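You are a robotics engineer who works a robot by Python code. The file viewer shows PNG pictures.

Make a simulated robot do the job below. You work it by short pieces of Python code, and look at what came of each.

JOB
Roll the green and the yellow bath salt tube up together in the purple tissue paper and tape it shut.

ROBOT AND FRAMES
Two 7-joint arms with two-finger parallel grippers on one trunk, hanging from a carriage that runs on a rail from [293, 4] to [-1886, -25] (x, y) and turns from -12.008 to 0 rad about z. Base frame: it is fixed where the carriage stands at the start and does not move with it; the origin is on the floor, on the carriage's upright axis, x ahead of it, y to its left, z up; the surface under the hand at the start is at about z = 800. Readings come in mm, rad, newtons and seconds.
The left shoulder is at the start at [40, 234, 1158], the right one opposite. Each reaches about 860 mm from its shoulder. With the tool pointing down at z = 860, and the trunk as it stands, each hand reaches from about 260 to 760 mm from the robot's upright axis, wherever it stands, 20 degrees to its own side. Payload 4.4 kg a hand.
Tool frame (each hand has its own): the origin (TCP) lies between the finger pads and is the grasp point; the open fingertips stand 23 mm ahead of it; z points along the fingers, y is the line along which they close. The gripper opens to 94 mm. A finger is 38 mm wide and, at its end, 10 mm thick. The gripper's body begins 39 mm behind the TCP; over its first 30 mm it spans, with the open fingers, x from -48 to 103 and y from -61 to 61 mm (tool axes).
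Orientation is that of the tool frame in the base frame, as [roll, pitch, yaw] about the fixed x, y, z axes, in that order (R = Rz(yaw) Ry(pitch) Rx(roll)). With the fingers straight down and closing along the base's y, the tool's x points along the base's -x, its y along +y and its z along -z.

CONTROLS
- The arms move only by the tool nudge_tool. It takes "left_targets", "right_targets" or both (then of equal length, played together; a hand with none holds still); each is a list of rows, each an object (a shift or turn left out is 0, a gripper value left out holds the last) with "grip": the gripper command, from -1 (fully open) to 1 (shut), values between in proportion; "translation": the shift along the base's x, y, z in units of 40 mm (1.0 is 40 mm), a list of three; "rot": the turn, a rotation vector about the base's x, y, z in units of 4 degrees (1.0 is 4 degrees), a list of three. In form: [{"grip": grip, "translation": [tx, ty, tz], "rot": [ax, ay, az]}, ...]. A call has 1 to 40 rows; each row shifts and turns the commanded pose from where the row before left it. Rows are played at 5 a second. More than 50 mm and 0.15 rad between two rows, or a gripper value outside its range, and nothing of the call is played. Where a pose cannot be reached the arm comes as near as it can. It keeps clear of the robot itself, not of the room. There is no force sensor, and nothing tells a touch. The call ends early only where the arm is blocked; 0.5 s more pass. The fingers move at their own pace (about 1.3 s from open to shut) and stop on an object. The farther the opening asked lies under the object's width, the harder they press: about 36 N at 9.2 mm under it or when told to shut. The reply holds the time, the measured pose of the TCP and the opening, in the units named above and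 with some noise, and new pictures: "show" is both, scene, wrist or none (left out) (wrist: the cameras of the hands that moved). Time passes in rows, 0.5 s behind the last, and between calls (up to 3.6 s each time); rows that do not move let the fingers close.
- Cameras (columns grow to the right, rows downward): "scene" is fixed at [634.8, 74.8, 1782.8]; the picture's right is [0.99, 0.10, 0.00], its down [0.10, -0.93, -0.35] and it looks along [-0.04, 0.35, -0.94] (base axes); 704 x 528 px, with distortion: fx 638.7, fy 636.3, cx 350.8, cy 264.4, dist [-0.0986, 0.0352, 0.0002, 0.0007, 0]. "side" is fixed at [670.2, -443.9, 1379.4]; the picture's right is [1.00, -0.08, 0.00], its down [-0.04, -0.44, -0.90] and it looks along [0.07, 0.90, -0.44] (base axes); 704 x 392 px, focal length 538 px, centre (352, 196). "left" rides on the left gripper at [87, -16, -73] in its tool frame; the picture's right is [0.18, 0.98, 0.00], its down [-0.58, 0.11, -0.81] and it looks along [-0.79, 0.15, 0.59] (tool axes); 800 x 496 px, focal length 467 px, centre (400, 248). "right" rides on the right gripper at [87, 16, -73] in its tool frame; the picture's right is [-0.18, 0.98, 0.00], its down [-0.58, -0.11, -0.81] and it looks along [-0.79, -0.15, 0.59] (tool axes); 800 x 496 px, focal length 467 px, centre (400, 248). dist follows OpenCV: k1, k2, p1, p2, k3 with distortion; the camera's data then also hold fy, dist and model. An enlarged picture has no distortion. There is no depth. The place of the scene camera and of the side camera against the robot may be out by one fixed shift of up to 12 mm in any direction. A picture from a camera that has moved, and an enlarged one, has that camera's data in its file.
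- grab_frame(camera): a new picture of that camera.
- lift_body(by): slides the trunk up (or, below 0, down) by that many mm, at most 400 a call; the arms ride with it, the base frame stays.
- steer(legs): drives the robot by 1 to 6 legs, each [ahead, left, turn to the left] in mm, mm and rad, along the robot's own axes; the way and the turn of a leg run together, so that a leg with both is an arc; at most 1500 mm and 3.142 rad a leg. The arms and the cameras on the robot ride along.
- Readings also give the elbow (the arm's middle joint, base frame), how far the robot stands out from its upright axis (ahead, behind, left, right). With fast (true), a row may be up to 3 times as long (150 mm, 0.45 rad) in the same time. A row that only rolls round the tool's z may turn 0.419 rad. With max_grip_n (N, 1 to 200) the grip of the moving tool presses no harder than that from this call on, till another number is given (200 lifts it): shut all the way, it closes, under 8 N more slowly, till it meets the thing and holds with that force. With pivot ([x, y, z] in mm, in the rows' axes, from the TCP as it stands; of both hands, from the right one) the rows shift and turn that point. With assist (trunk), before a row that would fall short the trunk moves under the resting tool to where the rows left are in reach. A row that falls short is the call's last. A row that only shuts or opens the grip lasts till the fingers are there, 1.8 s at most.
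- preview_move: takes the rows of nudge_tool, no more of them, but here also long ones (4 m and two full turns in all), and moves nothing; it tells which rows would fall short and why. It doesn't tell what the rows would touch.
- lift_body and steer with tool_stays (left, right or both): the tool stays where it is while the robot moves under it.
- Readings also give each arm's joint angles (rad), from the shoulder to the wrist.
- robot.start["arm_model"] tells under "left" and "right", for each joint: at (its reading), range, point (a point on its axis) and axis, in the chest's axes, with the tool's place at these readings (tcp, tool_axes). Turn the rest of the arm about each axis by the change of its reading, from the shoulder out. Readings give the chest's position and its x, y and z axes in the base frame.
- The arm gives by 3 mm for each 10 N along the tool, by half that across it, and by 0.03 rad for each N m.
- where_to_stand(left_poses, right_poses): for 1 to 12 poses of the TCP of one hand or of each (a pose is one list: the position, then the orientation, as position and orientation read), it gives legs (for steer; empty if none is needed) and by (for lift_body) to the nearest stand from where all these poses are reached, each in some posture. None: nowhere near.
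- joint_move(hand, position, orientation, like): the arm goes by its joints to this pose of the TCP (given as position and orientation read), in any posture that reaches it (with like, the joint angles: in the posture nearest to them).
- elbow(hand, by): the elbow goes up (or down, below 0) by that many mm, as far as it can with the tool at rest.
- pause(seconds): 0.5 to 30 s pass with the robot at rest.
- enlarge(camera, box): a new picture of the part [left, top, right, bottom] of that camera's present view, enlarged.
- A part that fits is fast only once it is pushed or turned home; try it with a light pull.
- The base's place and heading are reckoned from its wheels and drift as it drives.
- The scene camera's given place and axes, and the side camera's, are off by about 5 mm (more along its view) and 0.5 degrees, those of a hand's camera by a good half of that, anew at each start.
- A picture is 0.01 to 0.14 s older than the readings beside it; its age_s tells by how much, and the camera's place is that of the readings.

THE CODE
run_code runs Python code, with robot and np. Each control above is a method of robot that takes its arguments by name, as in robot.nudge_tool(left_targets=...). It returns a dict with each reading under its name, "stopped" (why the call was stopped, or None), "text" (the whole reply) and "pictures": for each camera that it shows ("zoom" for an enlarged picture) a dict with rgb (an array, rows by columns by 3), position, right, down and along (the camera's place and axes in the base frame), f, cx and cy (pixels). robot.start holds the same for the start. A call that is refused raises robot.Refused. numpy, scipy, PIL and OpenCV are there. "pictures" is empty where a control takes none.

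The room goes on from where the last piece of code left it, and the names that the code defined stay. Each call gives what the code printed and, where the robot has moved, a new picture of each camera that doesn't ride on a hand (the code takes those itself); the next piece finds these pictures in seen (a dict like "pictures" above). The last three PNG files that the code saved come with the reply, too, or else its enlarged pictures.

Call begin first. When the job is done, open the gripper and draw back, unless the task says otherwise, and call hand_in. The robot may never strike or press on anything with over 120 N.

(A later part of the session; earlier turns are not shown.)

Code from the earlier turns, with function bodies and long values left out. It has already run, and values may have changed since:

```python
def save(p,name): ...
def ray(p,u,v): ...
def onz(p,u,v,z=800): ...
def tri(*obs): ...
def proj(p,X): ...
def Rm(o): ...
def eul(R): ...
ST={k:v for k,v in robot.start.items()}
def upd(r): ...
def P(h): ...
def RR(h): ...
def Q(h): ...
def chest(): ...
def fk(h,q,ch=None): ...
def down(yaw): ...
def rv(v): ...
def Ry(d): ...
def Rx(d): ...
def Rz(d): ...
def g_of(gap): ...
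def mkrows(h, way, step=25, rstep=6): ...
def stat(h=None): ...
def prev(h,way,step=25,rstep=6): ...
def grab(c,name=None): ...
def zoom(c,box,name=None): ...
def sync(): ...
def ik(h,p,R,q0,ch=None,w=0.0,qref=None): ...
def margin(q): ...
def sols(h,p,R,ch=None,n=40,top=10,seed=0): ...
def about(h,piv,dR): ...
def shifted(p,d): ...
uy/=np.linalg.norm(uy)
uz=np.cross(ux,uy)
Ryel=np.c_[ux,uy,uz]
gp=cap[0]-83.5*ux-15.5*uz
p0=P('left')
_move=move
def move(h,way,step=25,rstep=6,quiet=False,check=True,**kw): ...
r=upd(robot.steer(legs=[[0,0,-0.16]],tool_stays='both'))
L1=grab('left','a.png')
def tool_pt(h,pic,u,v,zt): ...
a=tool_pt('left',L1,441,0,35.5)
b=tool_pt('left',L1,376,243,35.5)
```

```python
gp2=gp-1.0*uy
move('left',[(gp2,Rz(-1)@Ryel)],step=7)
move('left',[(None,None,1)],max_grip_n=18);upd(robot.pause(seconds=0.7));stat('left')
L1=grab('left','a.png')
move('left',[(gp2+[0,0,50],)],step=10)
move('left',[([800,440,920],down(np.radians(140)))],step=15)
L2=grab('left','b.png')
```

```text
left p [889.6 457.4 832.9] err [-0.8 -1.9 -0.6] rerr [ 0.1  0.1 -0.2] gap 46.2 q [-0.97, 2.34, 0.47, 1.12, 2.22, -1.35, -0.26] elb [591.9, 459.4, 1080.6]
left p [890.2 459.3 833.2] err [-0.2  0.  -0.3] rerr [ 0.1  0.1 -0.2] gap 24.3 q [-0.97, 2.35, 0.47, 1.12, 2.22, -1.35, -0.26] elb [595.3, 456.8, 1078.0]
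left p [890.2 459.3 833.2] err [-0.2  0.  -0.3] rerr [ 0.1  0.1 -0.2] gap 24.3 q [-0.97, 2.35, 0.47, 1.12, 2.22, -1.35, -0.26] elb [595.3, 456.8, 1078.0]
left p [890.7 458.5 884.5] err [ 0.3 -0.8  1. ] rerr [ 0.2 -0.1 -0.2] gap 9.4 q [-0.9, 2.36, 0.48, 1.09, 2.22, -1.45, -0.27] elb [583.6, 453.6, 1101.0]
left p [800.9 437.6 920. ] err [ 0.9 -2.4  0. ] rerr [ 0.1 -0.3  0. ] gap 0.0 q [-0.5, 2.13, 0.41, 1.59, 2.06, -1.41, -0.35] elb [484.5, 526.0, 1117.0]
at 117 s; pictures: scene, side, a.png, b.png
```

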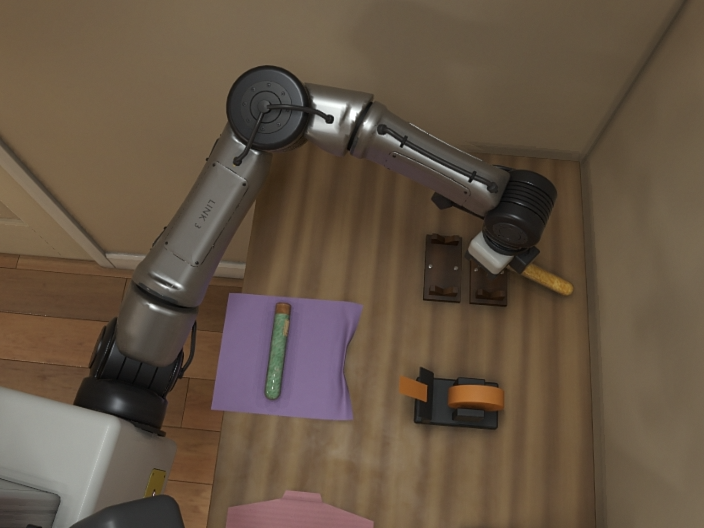

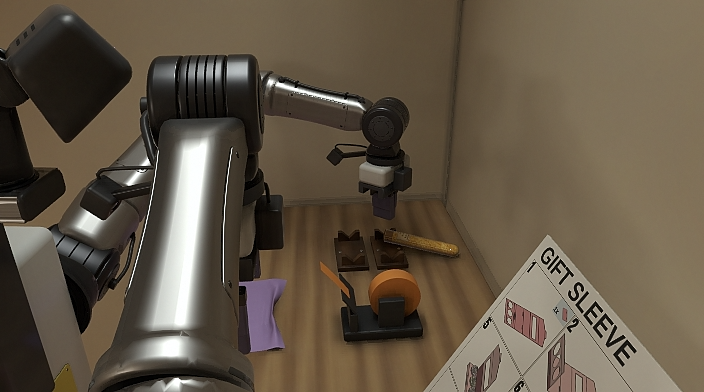

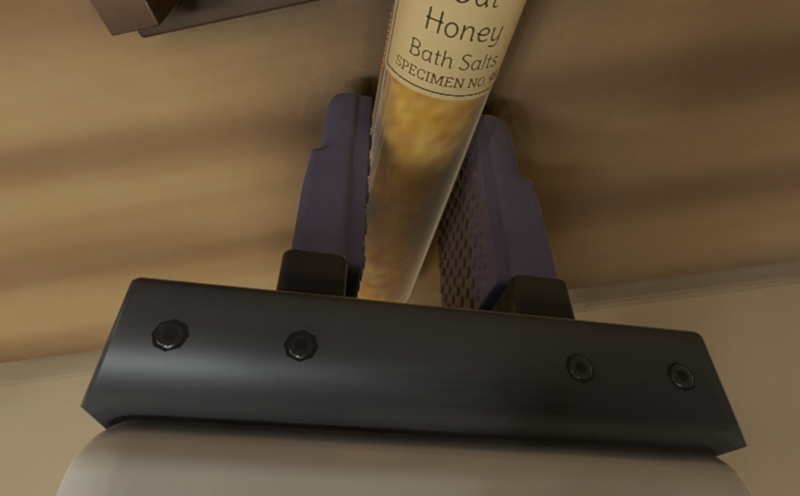

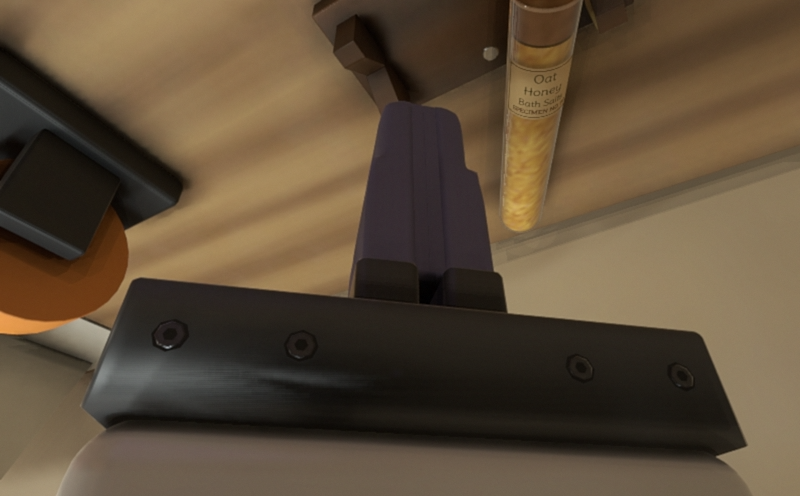

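```python
move('left',[([790,450,930],down(np.radians(160)),g_of(50))]);robot.pause(seconds=0.6)
Zy2=zoom('left',[380,0,640,260],'a.png')
Z3b=zoom('side',[370,215,470,275],'b.png')
move('left',[([700,440,950],)])
Z1b=zoom('scene',[380,200,600,365],'c.png')
```

```text
left p [789.  447.4 930.8] err [-1.  -2.6  0.8] rerr [-0.1  0.  -0.1] gap 50.2 q [-0.44, 2.13, 0.35, 1.59, 2.08, -1.42, -0.03] elb [473.5, 525.5, 1126.7]
left p [699.6 438.4 950.5] err [-0.4 -1.6  0.5] rerr [-0.1 -0.1 -0.2] gap 50.2 q [-0.02, 1.98, 0.16, 1.9, 2.0, -1.56, 0.13] elb [399.7, 565.1, 1102.8]
at 120 s; pictures: scene, side, a.png, b.png, c.png
```

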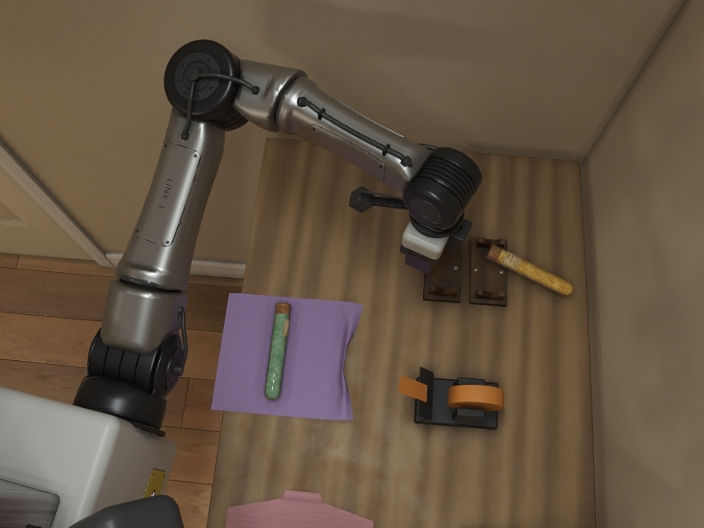

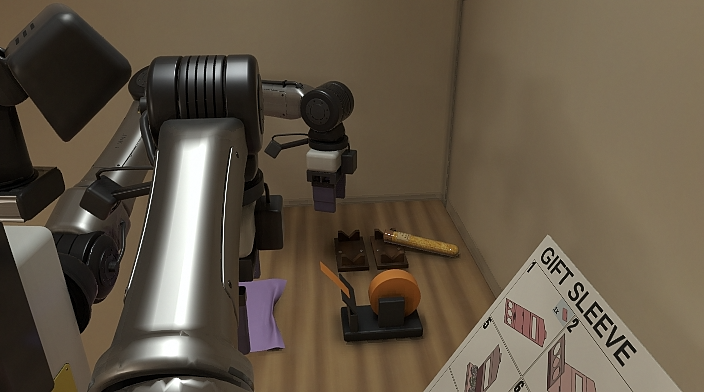

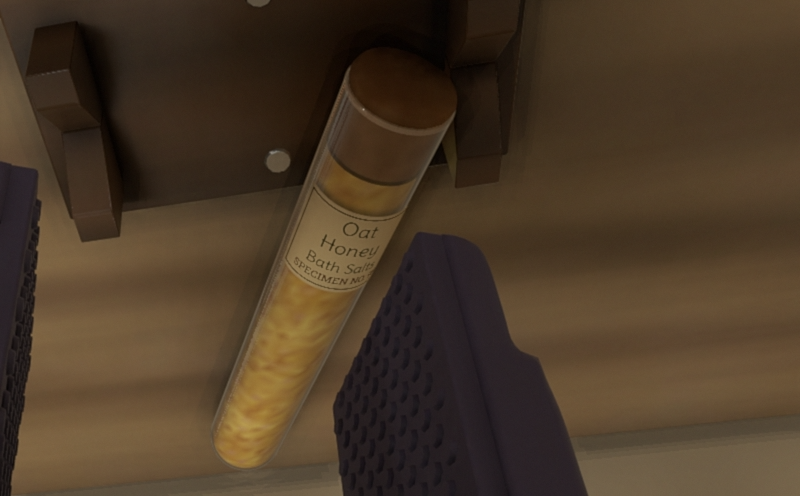

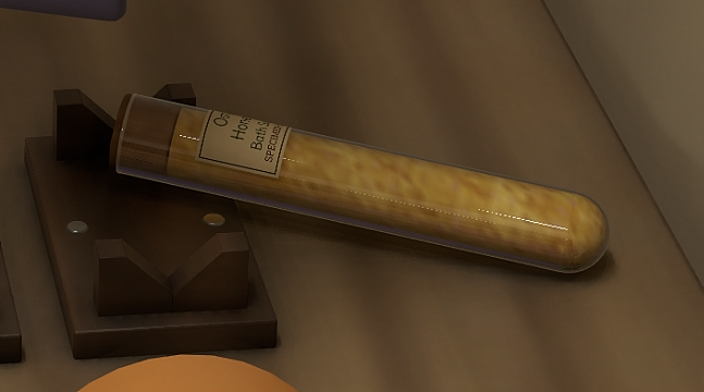

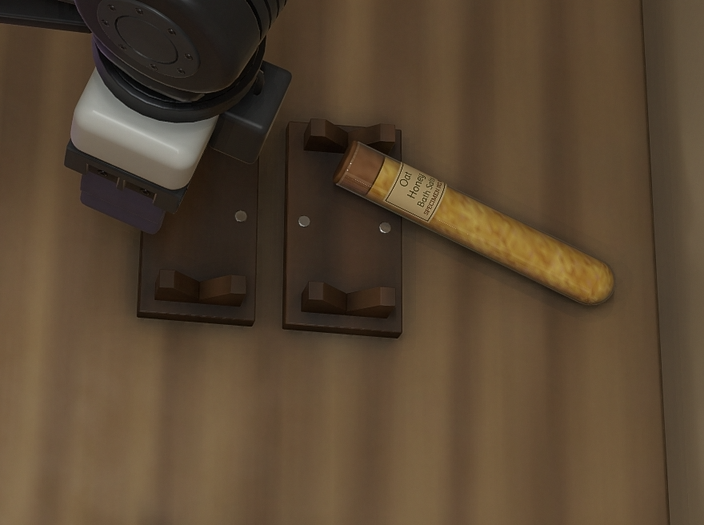

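```python
move('left',[(gp2-60*uz,Rz(-1)@Ryel,g_of(46))])
gp3=gp2+4*uz
move('left',[(gp3,)],step=9)
L1=grab('left','a.png')
move('left',[(None,None,1)],max_grip_n=30);upd(robot.pause(seconds=1.0));stat('left')
L2=grab('left','b.png')
move('left',[(gp3+[0,0,6],)],step=2)
L3=grab('left','c.png')
```

```text
left p [899.6 456.7 893.3] err [ 2.7 -0.3  0.2] rerr [ 0.1 -0.1 -0.2] gap 46.2 q [-0.92, 2.38, 0.5, 1.03, 2.24, -1.48, -0.29] elb [588.8, 444.6, 1102.7]
left p [890.7 456.5 829.6] err [ 0.7 -2.9  0. ] rerr [ 0.  -0.2 -0.3] gap 46.2 q [-0.98, 2.34, 0.49, 1.13, 2.2, -1.35, -0.25] elb [588.8, 458.3, 1076.3]
left p [891.7 457.5 831.2] err [ 1.7 -1.9  1.6] rerr [ 0.  -0.2 -0.3] gap 24.0 q [-0.98, 2.34, 0.49, 1.13, 2.2, -1.35, -0.25] elb [591.5, 460.9, 1076.6]
left p [891.8 457.5 831.1] err [ 1.8 -1.9  1.5] rerr [-0.  -0.2 -0.3] gap 23.9 q [-0.98, 2.34, 0.49, 1.12, 2.2, -1.35, -0.25] elb [591.5, 460.9, 1076.6]
left p [889.7 458.2 836.4] err [-0.3 -1.2  0.8] rerr [ 0.  -0.2 -0.3] gap 23.9 q [-0.97, 2.34, 0.49, 1.12, 2.2, -1.36, -0.25] elb [589.0, 459.3, 1078.2]
at 127 s; pictures: scene, side, a.png, b.png, c.png
```

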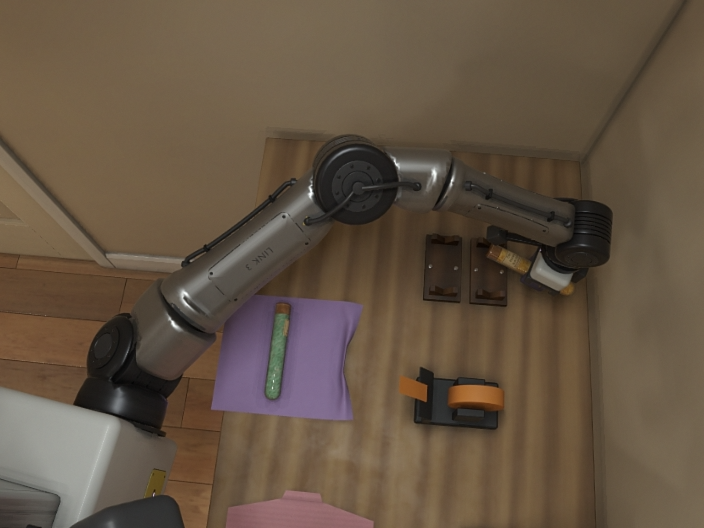

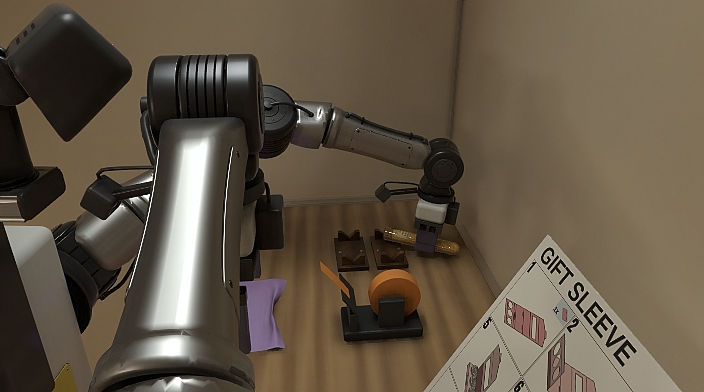

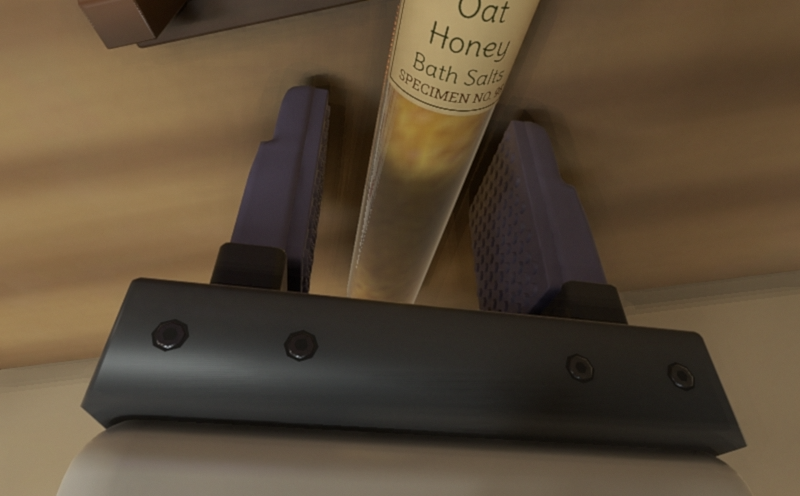

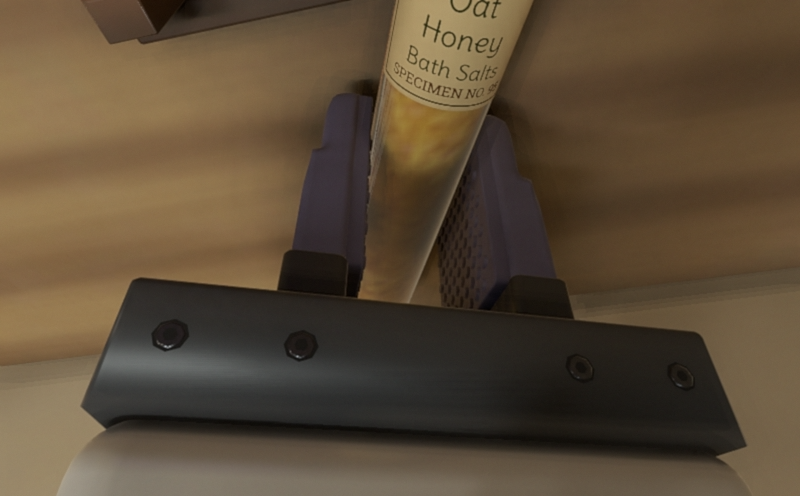

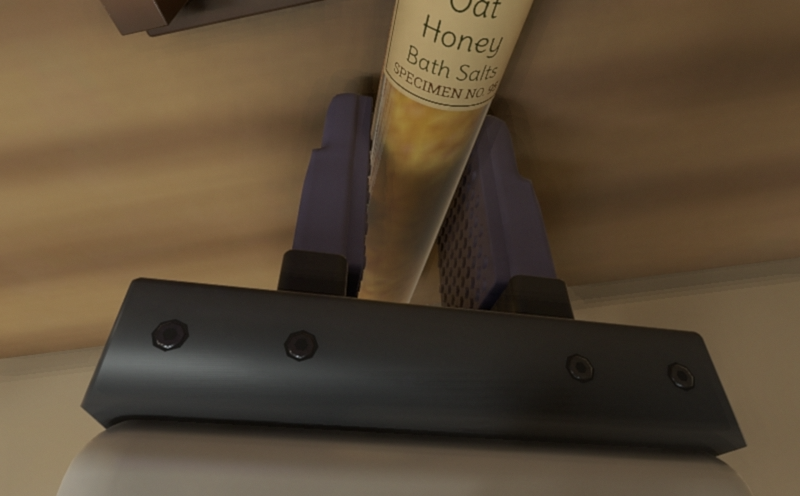

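```python
move('left',[(gp3+[0,0,20],)],step=4)
assert ST['left_finger_gap']>22
move('left',[(gp3+[0,0,45],)],step=6)
assert ST['left_finger_gap']>22
move('left',[([840,445,885],down(np.radians(150)))],step=8,rstep=2)
assert ST['left_finger_gap']>22
L1=grab('left','a.png')
```

```text
left p [890.7 458.9 850.1] err [ 0.7 -0.5  0.5] rerr [ 0.  -0.2 -0.3] gap 23.9 q [-0.95, 2.34, 0.49, 1.11, 2.21, -1.39, -0.26] elb [589.7, 458.5, 1088.8]
left p [891.5 457.8 875.6] err [ 1.5 -1.6  1. ] rerr [ 0.  -0.2 -0.3] gap 23.9 q [-0.91, 2.35, 0.5, 1.1, 2.21, -1.44, -0.26] elb [584.6, 456.3, 1095.3]
left p [839.6 442.3 886.1] err [-0.4 -2.7  1.1] rerr [ 0.1  0.1 -0.1] gap 23.9 q [-0.68, 2.2, 0.44, 1.44, 2.1, -1.33, -0.25] elb [526.9, 502.5, 1112.1]
at 132 s; pictures: scene, side, a.png
```

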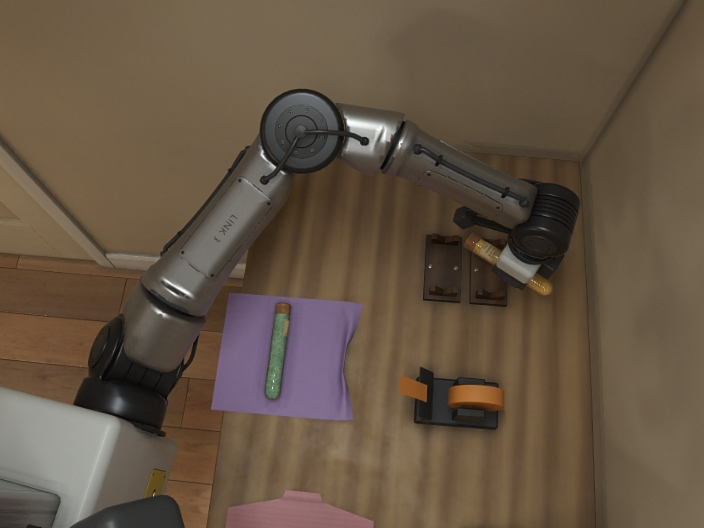

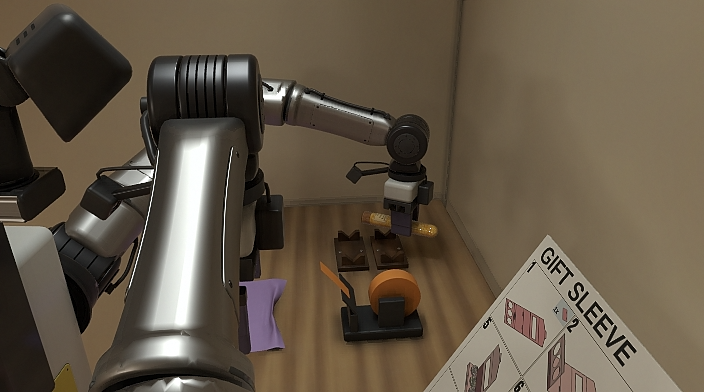

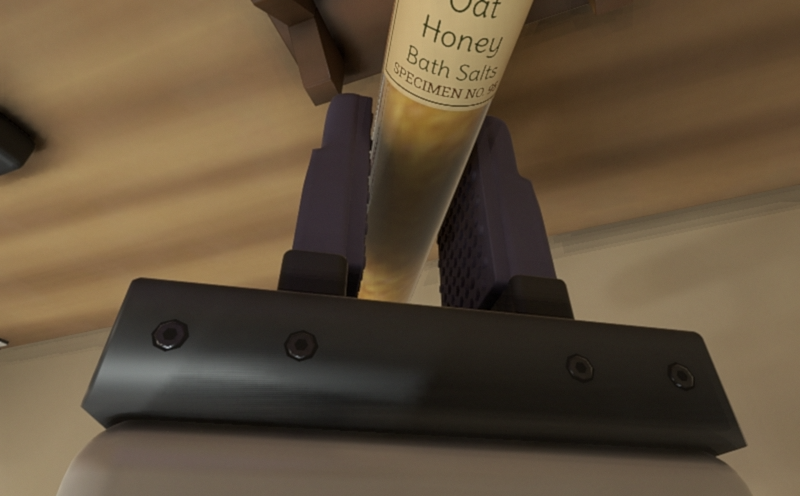

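```python
r=upd(robot.lift_body(by=70,tool_stays='both'));print(r['stopped'],ST['chest position'])
r=upd(robot.steer(legs=[[-165,0,0]]));print(r['stopped'],ST['chest position'],ST['robot x, y, heading'],ST['stands out']);sync();stat()
move('left',[([600,350,885],down(np.radians(90.5)))],step=12,rstep=4)
r=upd(robot.steer(legs=[[0,0,0.16]],tool_stays='both'));print(r['stopped'],ST['chest position'],ST['robot x, y, heading'],ST['stands out']);sync();stat()
assert ST['left_finger_gap']>22
move('left',[([530,284,862],down(np.radians(90.5)))],step=12)
L1=grab('left','a.png')
zoom('side',[140,220,320,380],'b.png');
```

```text
None [254.1, 2.0, 1016.9]
None [89.1, 1.0, 1017.0] [90.7, -2.2, -0.125] [577.0, 94.0, 610.0, 397.0]
left p [676.9 440.4 885. ] err [0. 0. 0.] rerr [0. 0. 0.] gap 23.9 q [-0.79, 2.18, 0.42, 1.48, 2.07, -1.19, -0.23] elb [373.6, 501.0, 1155.5]
right p [ 430.7  -60.9 1098.1] err [0. 0. 0.] rerr [0. 0. 0.] gap 93.9 q [1.92, 0.33, -1.21, 1.95, -1.06, 1.86, -1.5] elb [424.6, -370.7, 1153.9]
left p [599.2 352.4 885.5] err [-0.8  2.4  0.5] rerr [-0.1 -0.2  0.1] gap 23.9 q [-0.67, 2.1, 0.48, 1.91, 1.88, -1.2, -0.87] elb [346.4, 524.3, 1157.5]
None [90.0, 0.8, 1016.6] [88.5, 0.1, 0.031] [578.0, 94.0, 574.0, 455.0]
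left p [600.8 350.8 885.5] err [0. 0. 0.] rerr [0. 0. 0.] gap 23.9 q [-0.87, 2.34, 0.63, 1.77, 2.0, -1.13, -0.95] elb [340.1, 500.6, 1173.1]
right p [ 431.   -60.7 1098. ] err [0. 0. 0.] rerr [0. 0. 0.] gap 93.9 q [1.92, 0.48, -1.19, 2.06, -1.01, 1.87, -1.37] elb [463.8, -366.9, 1147.3]
left p [528.2 284.2 863.1] err [-1.8  0.2  1.1] rerr [0.2 0.  0.1] gap 23.9 q [-0.82, 2.38, 0.6, 2.08, 1.89, -1.0, -0.63] elb [335.9, 490.5, 1190.3]
at 143 s; pictures: scene, side, a.png, b.png
```

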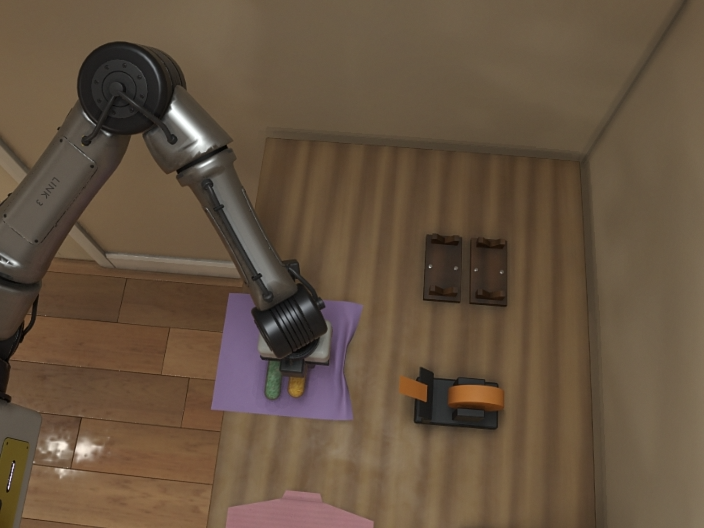

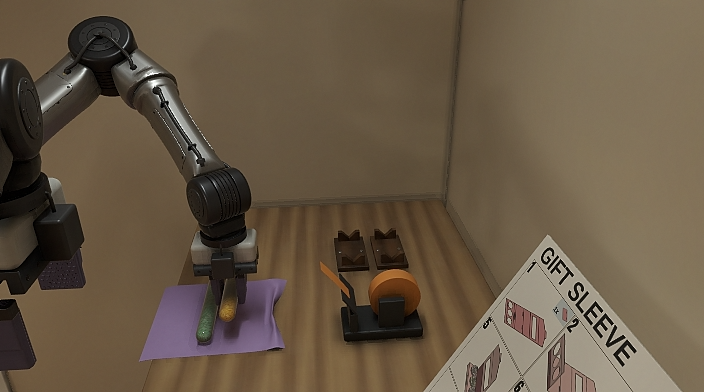

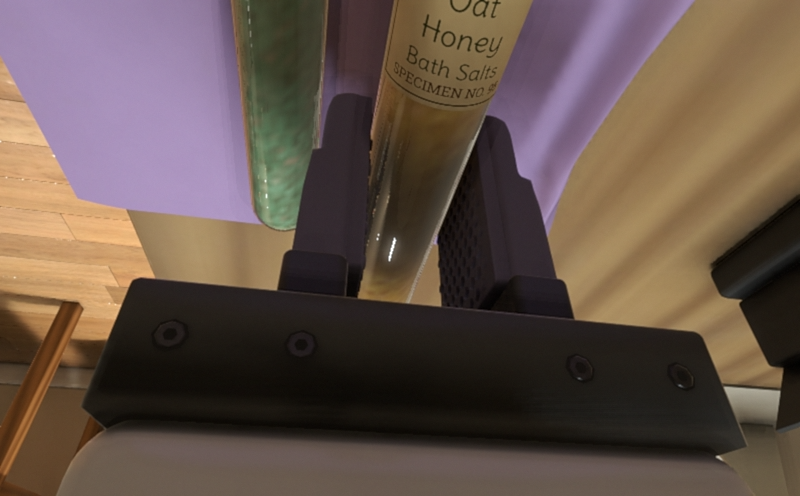

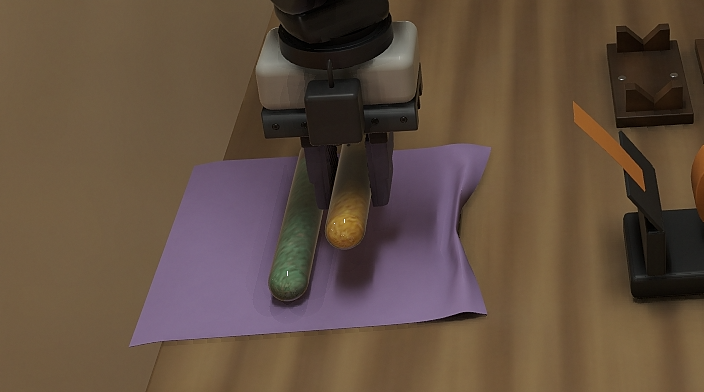

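```python
Za=zoom('scene',[235,340,335,415],'a.png')
print('green wrist',onz(L1,279,204,814.3),onz(L1,280,0,814.3))
for uv,z in (((272,390),814.3),((296,388),849.6)): print(onz(seen['scene'],*uv,z))
```

```text
green wrist [492.3 227.6 814.3] [493.4 307.2 814.3]
[499.3 224.3 814.3]
[538.8 225.5 849.6]
at 143 s; pictures: a.png
```

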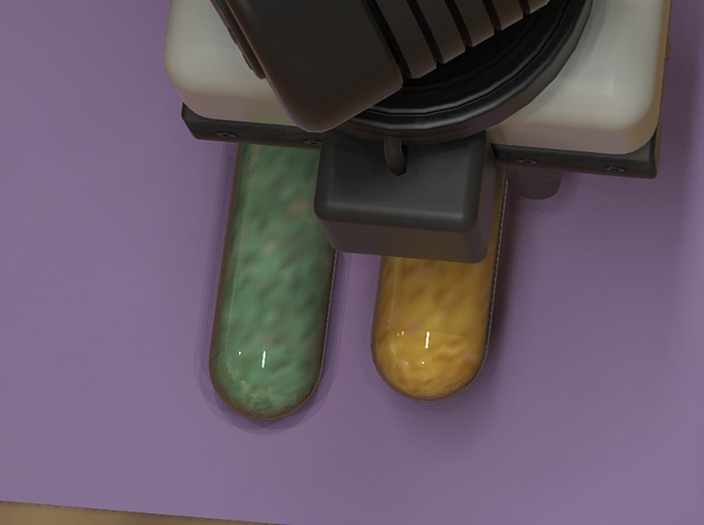

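```python
move('left',[([531,283,845],)],step=6)
move('left',[([531,283,833],)],step=4)
L1=grab('left','a.png')
move('left',[([531,283,828],)],step=2.5)
move('left',[(None,None,g_of(28.5))]);robot.pause(seconds=1.5)
L2=grab('left','b.png')
zoom('side',[160,270,270,360],'c.png');
```

```text
left p [529.8 284.  846. ] err [-1.2  1.   1. ] rerr [0.2 0.2 0.1] gap 23.9 q [-0.86, 2.39, 0.59, 2.08, 1.86, -0.97, -0.61] elb [344.5, 485.8, 1185.2]
left p [530.4 284.  832.9] err [-0.6  1.  -0.1] rerr [0.2 0.2 0.1] gap 23.9 q [-0.88, 2.4, 0.58, 2.07, 1.83, -0.95, -0.6] elb [350.8, 487.6, 1177.7]
left p [530.2 283.9 828. ] err [-0.8  0.9  0. ] rerr [0.1 0.1 0.1] gap 23.9 q [-0.89, 2.4, 0.57, 2.08, 1.82, -0.94, -0.59] elb [351.3, 488.1, 1176.1]
left p [530.5 283.8 828.1] err [-0.5  0.8  0.1] rerr [0.1 0.1 0.1] gap 28.0 q [-0.89, 2.4, 0.57, 2.08, 1.82, -0.94, -0.59] elb [351.3, 488.1, 1176.1]
at 148 s; pictures: scene, side, a.png, b.png, c.png
```

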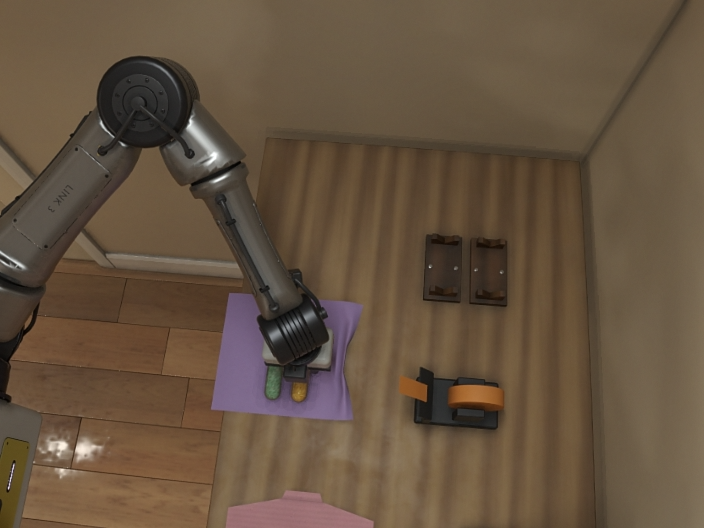

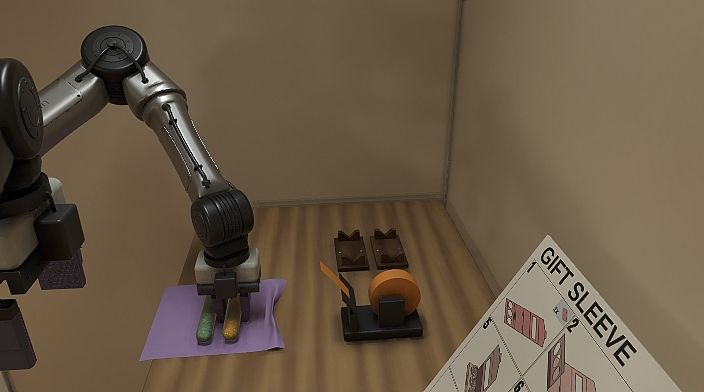

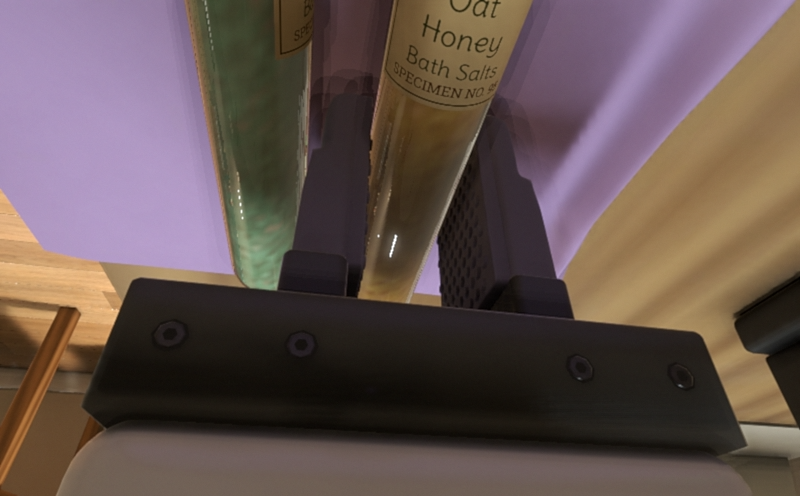

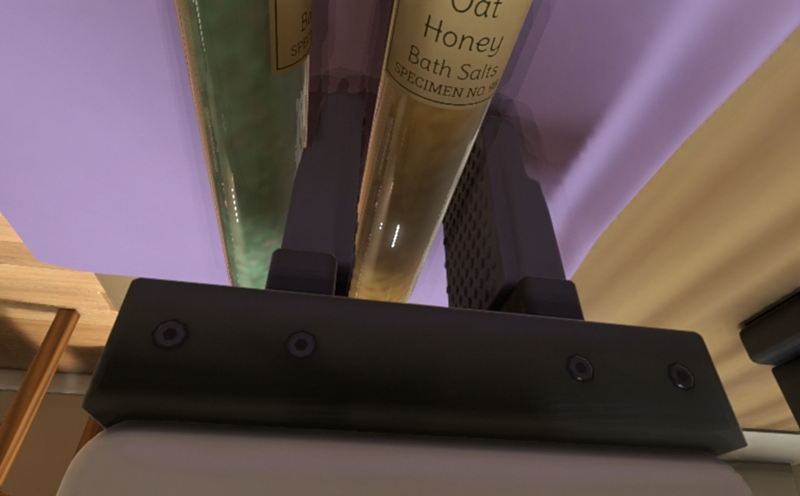

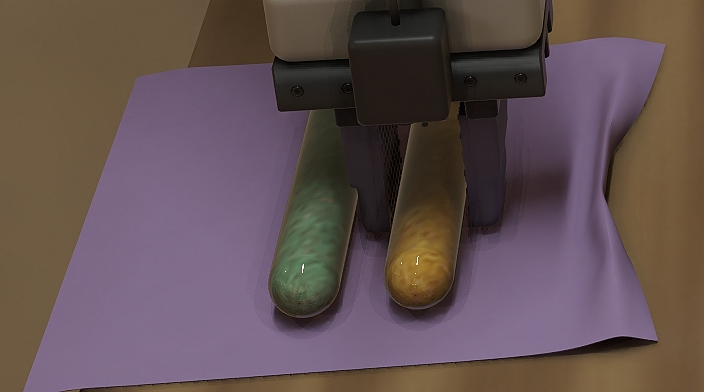

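```python
move('left',[([530,283,856],)],step=4)
move('left',[([510,310,880],None,g_of(80))],step=15);robot.pause(seconds=1)
L1=grab('left','a.png')
zoom('side',[160,270,270,360],'c.png');
```

```text
left p [529.1 284.8 857. ] err [-0.9  1.8  1. ] rerr [0.1 0.  0. ] gap 28.0 q [-0.83, 2.39, 0.59, 2.08, 1.88, -0.99, -0.63] elb [339.7, 488.6, 1187.8]
left p [508.3 309.6 880.7] err [-1.7 -0.4  0.7] rerr [ 0.1 -0.1  0.1] gap 80.8 q [-0.73, 2.29, 0.56, 2.13, 1.89, -1.06, -0.67] elb [303.4, 513.2, 1191.1]
at 152 s; pictures: scene, side, a.png, c.png
```

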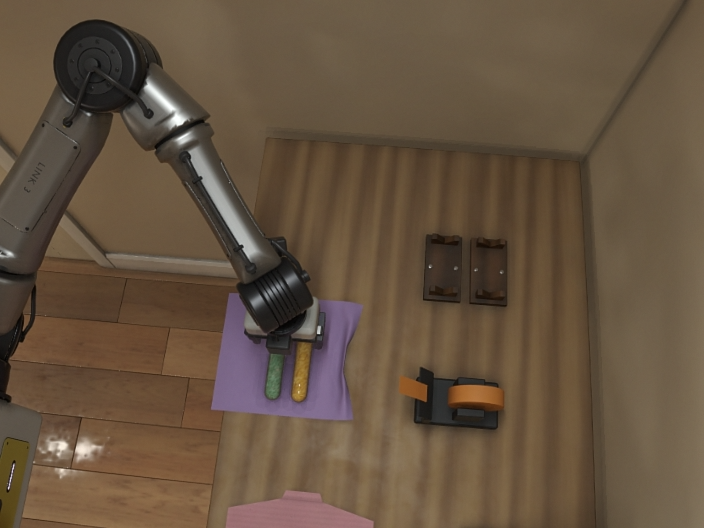

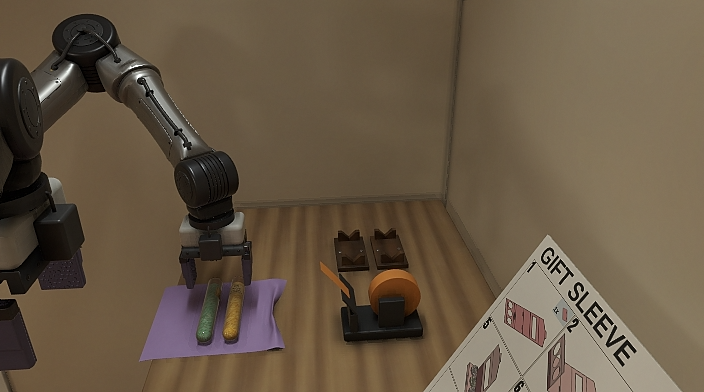

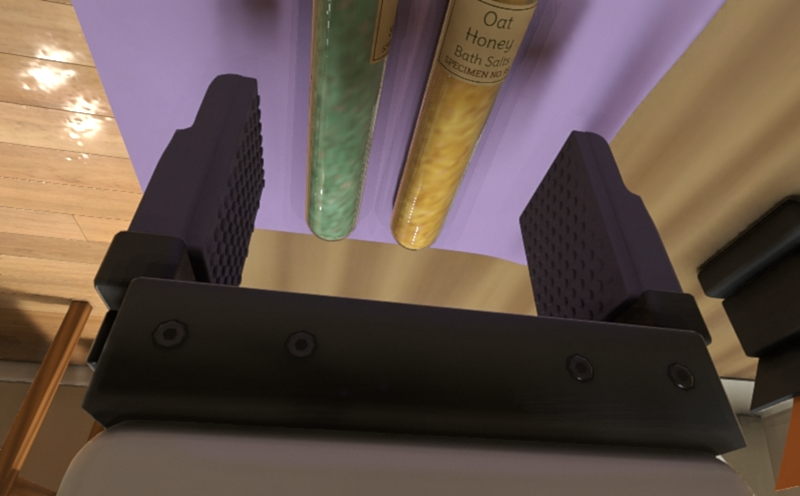

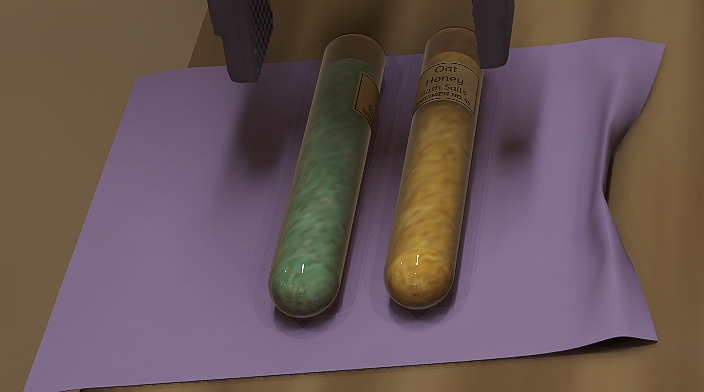

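```python
move('left',[([511,291,860],None,g_of(76))],step=12);robot.pause(seconds=0.5)
move('left',[([511,291,828],)],step=6)
L1=grab('left','a.png')
move('left',[([505,291,828],),([493.5,291,833],)],step=1.5)
L2=grab('left','b.png')
zoom('side',[160,270,270,360],'c.png');
```

```text
left p [510.  291.7 861. ] err [-1.   0.7  1. ] rerr [0.1 0.  0.1] gap 76.2 q [-0.78, 2.34, 0.56, 2.14, 1.85, -1.0, -0.61] elb [326.7, 499.3, 1191.4]
left p [510.4 291.3 827.2] err [-0.6  0.3 -0.8] rerr [0.1 0.  0.1] gap 76.2 q [-0.86, 2.36, 0.54, 2.14, 1.78, -0.93, -0.57] elb [337.6, 497.3, 1179.5]
left p [492.5 290.7 833.9] err [-1.  -0.3  0.9] rerr [ 0.2 -0.1  0.1] gap 76.2 q [-0.82, 2.34, 0.52, 2.2, 1.76, -0.94, -0.53] elb [329.4, 503.2, 1183.5]
at 159 s; pictures: scene, side, a.png, b.png, c.png
```

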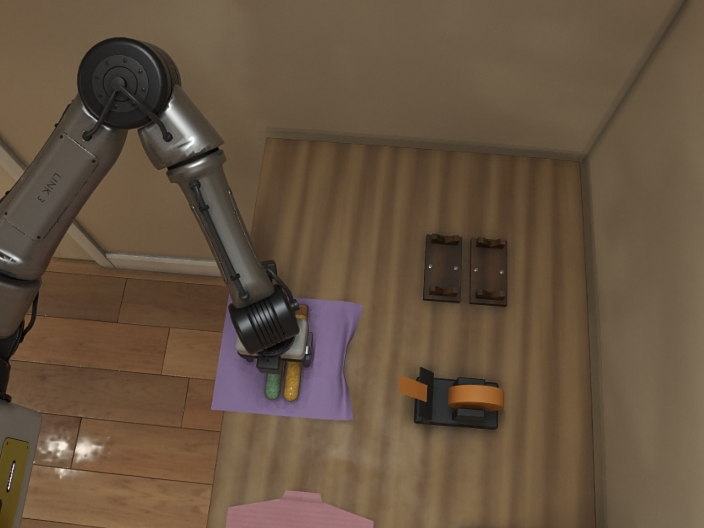

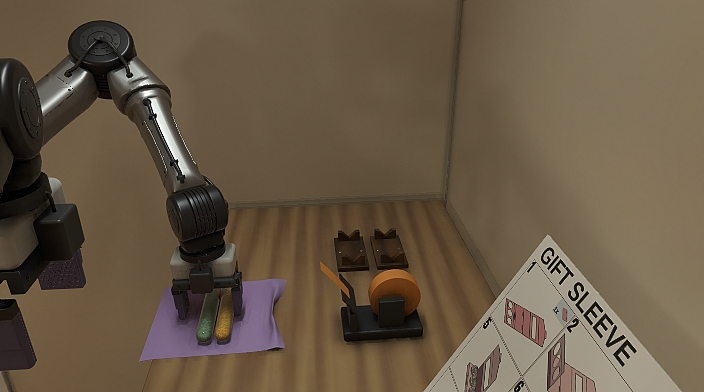

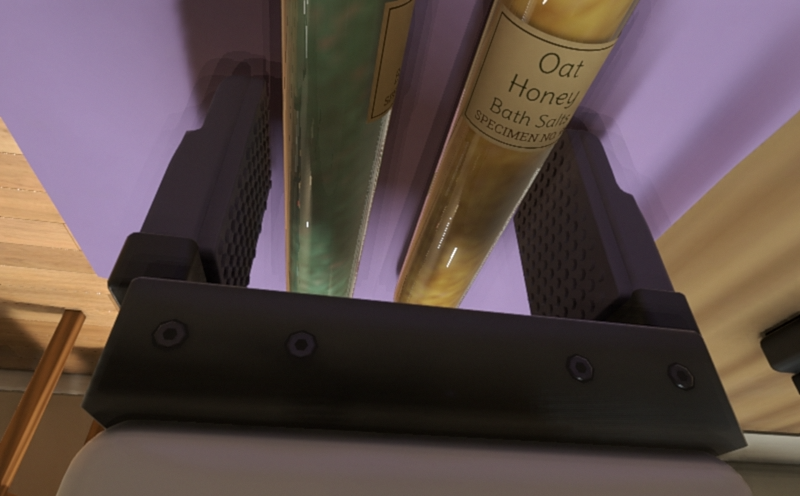

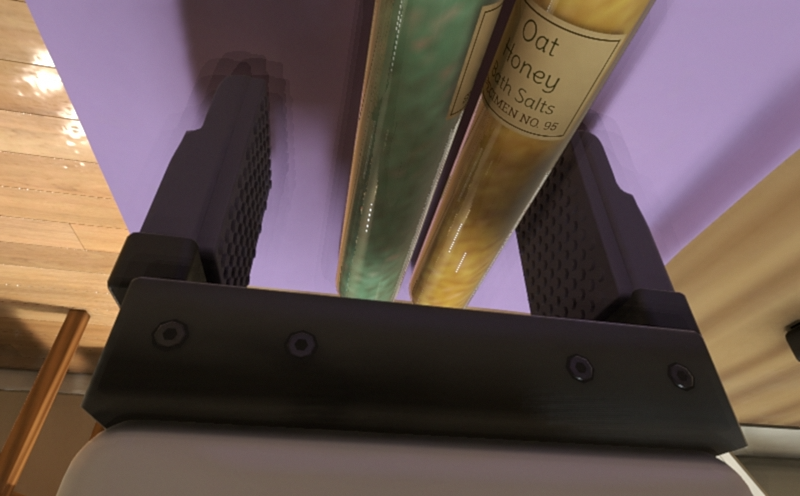

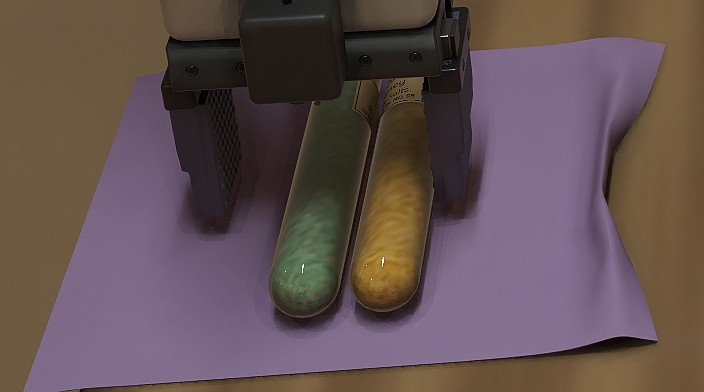

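```python
move('left',[([504.5,291,831],)],step=3)
move('left',[(None,None,g_of(58))],max_grip_n=8);robot.pause(seconds=0.8)
move('left',[(None,None,g_of(53))]);robot.pause(seconds=0.5)
move('left',[([504.5,291,832],None,g_of(49))]);upd(robot.pause(seconds=0.8));stat('left')
L1=grab('left','a.png')
move('left',[(None,None,g_of(60))]);robot.pause(seconds=1.5)
L2=grab('left','b.png')
zoom('side',[160,270,270,360],'c.png');
```

```text
left p [502.6 290.6 830.4] err [-1.9 -0.4 -0.6] rerr [0.1 0.  0.1] gap 76.2 q [-0.84, 2.35, 0.53, 2.17, 1.78, -0.94, -0.56] elb [335.2, 497.0, 1182.6]
left p [502.5 290.5 830.4] err [-2.  -0.5 -0.6] rerr [0.1 0.  0.1] gap 58.4 q [-0.84, 2.35, 0.53, 2.16, 1.78, -0.94, -0.56] elb [335.2, 497.0, 1182.6]
left p [502.5 290.5 830.4] err [-2.  -0.5 -0.6] rerr [0.1 0.  0.1] gap 55.3 q [-0.84, 2.35, 0.53, 2.16, 1.78, -0.94, -0.56] elb [335.2, 497.0, 1182.6]
left p [503.4 291.1 832.4] err [-1.1  0.1  0.4] rerr [0.1 0.  0.1] gap 50.1 q [-0.83, 2.35, 0.54, 2.17, 1.78, -0.94, -0.56] elb [333.6, 498.7, 1180.4]
left p [503.3 291.  832.1] err [-1.2  0.   0.1] rerr [0.1 0.  0.1] gap 49.7 q [-0.83, 2.35, 0.54, 2.17, 1.78, -0.94, -0.56] elb [333.6, 498.7, 1180.4]
left p [504.6 291.4 833.5] err [0.1 0.4 1.5] rerr [0.1 0.  0.1] gap 60.0 q [-0.83, 2.35, 0.54, 2.16, 1.78, -0.94, -0.56] elb [331.4, 497.0, 1183.1]
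at 168 s; pictures: scene, side, a.png, b.png, c.png
```

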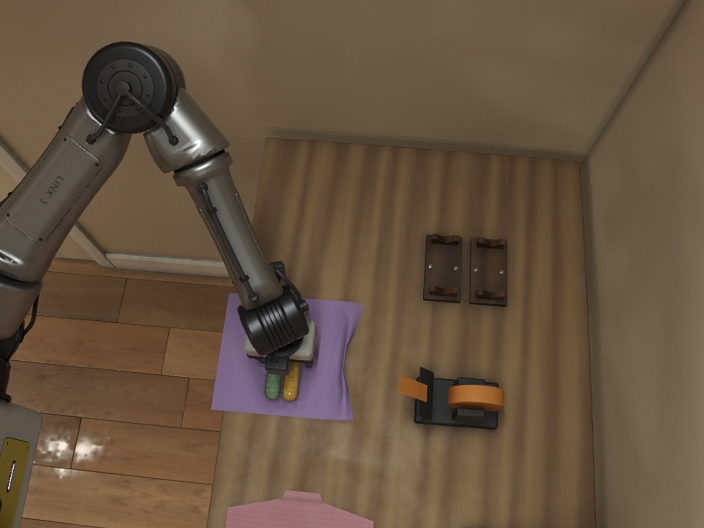

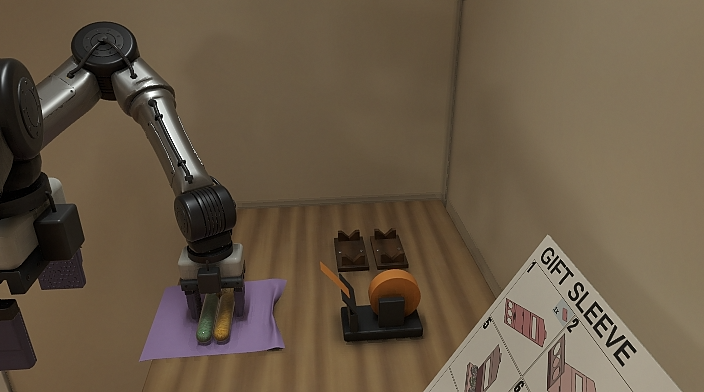

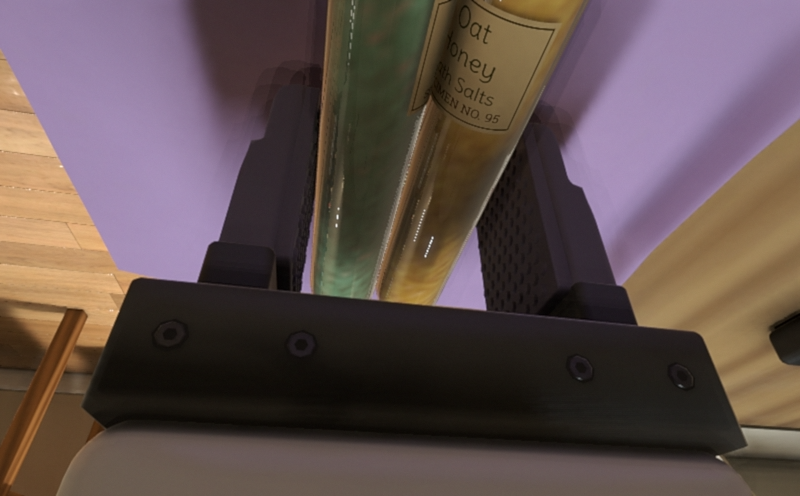

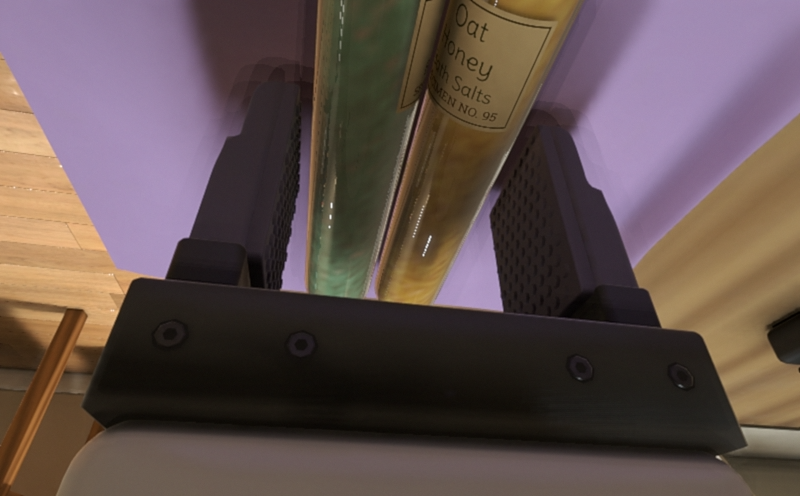

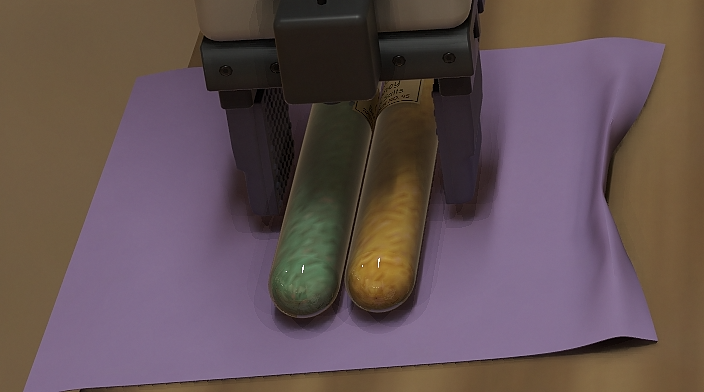

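```python
move('left',[([504.5,291,865],)],step=6)
move('left',[([560,291,880],None,g_of(30))],step=15)
r=upd(robot.steer(legs=[[-85,0,0]],tool_stays='both'));print(r['stopped'],ST['chest position'],ST['robot x, y, heading'],ST['stands out']);sync();stat()
move('left',[([594,291,850],down(np.radians(90.5)))],step=12)
L1=grab('left','a.png')
Za=zoom('side',[220,270,320,360],'b.png')
```

```text
left p [503.7 292.4 864.5] err [-0.8  1.4 -0.5] rerr [ 0.2  0.  -0. ] gap 60.0 q [-0.76, 2.34, 0.56, 2.17, 1.86, -1.0, -0.6] elb [317.9, 500.7, 1196.1]
left p [559.9 292.  880.7] err [-0.1  1.   0.7] rerr [ 0.2 -0.1 -0. ] gap 44.8 q [-0.83, 2.4, 0.62, 1.97, 1.96, -1.05, -0.73] elb [343.0, 482.0, 1195.2]
None [5.7, 0.5, 1017.1] [5.0, -2.2, 0.037] [620.0, 94.0, 522.0, 443.0]
left p [561.  292.1 879.5] err [0. 0. 0.] rerr [0. 0. 0.] gap 30.0 q [-0.98, 2.52, 0.71, 1.63, 2.07, -1.11, -0.92] elb [305.8, 446.1, 1175.2]
right p [ 431.9  -60.5 1098.7] err [0. 0. 0.] rerr [0. 0. 0.] gap 93.9 q [1.87, 0.45, -1.22, 1.82, -1.17, 1.94, -1.6] elb [389.1, -359.4, 1127.2]
left p [593.6 292.4 849.6] err [-0.4  1.4 -0.4] rerr [-0.   0.1  0. ] gap 30.0 q [-1.1, 2.56, 0.76, 1.49, 2.05, -1.11, -0.97] elb [331.3, 433.8, 1144.9]
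at 174 s; pictures: scene, side, a.png, b.png
```

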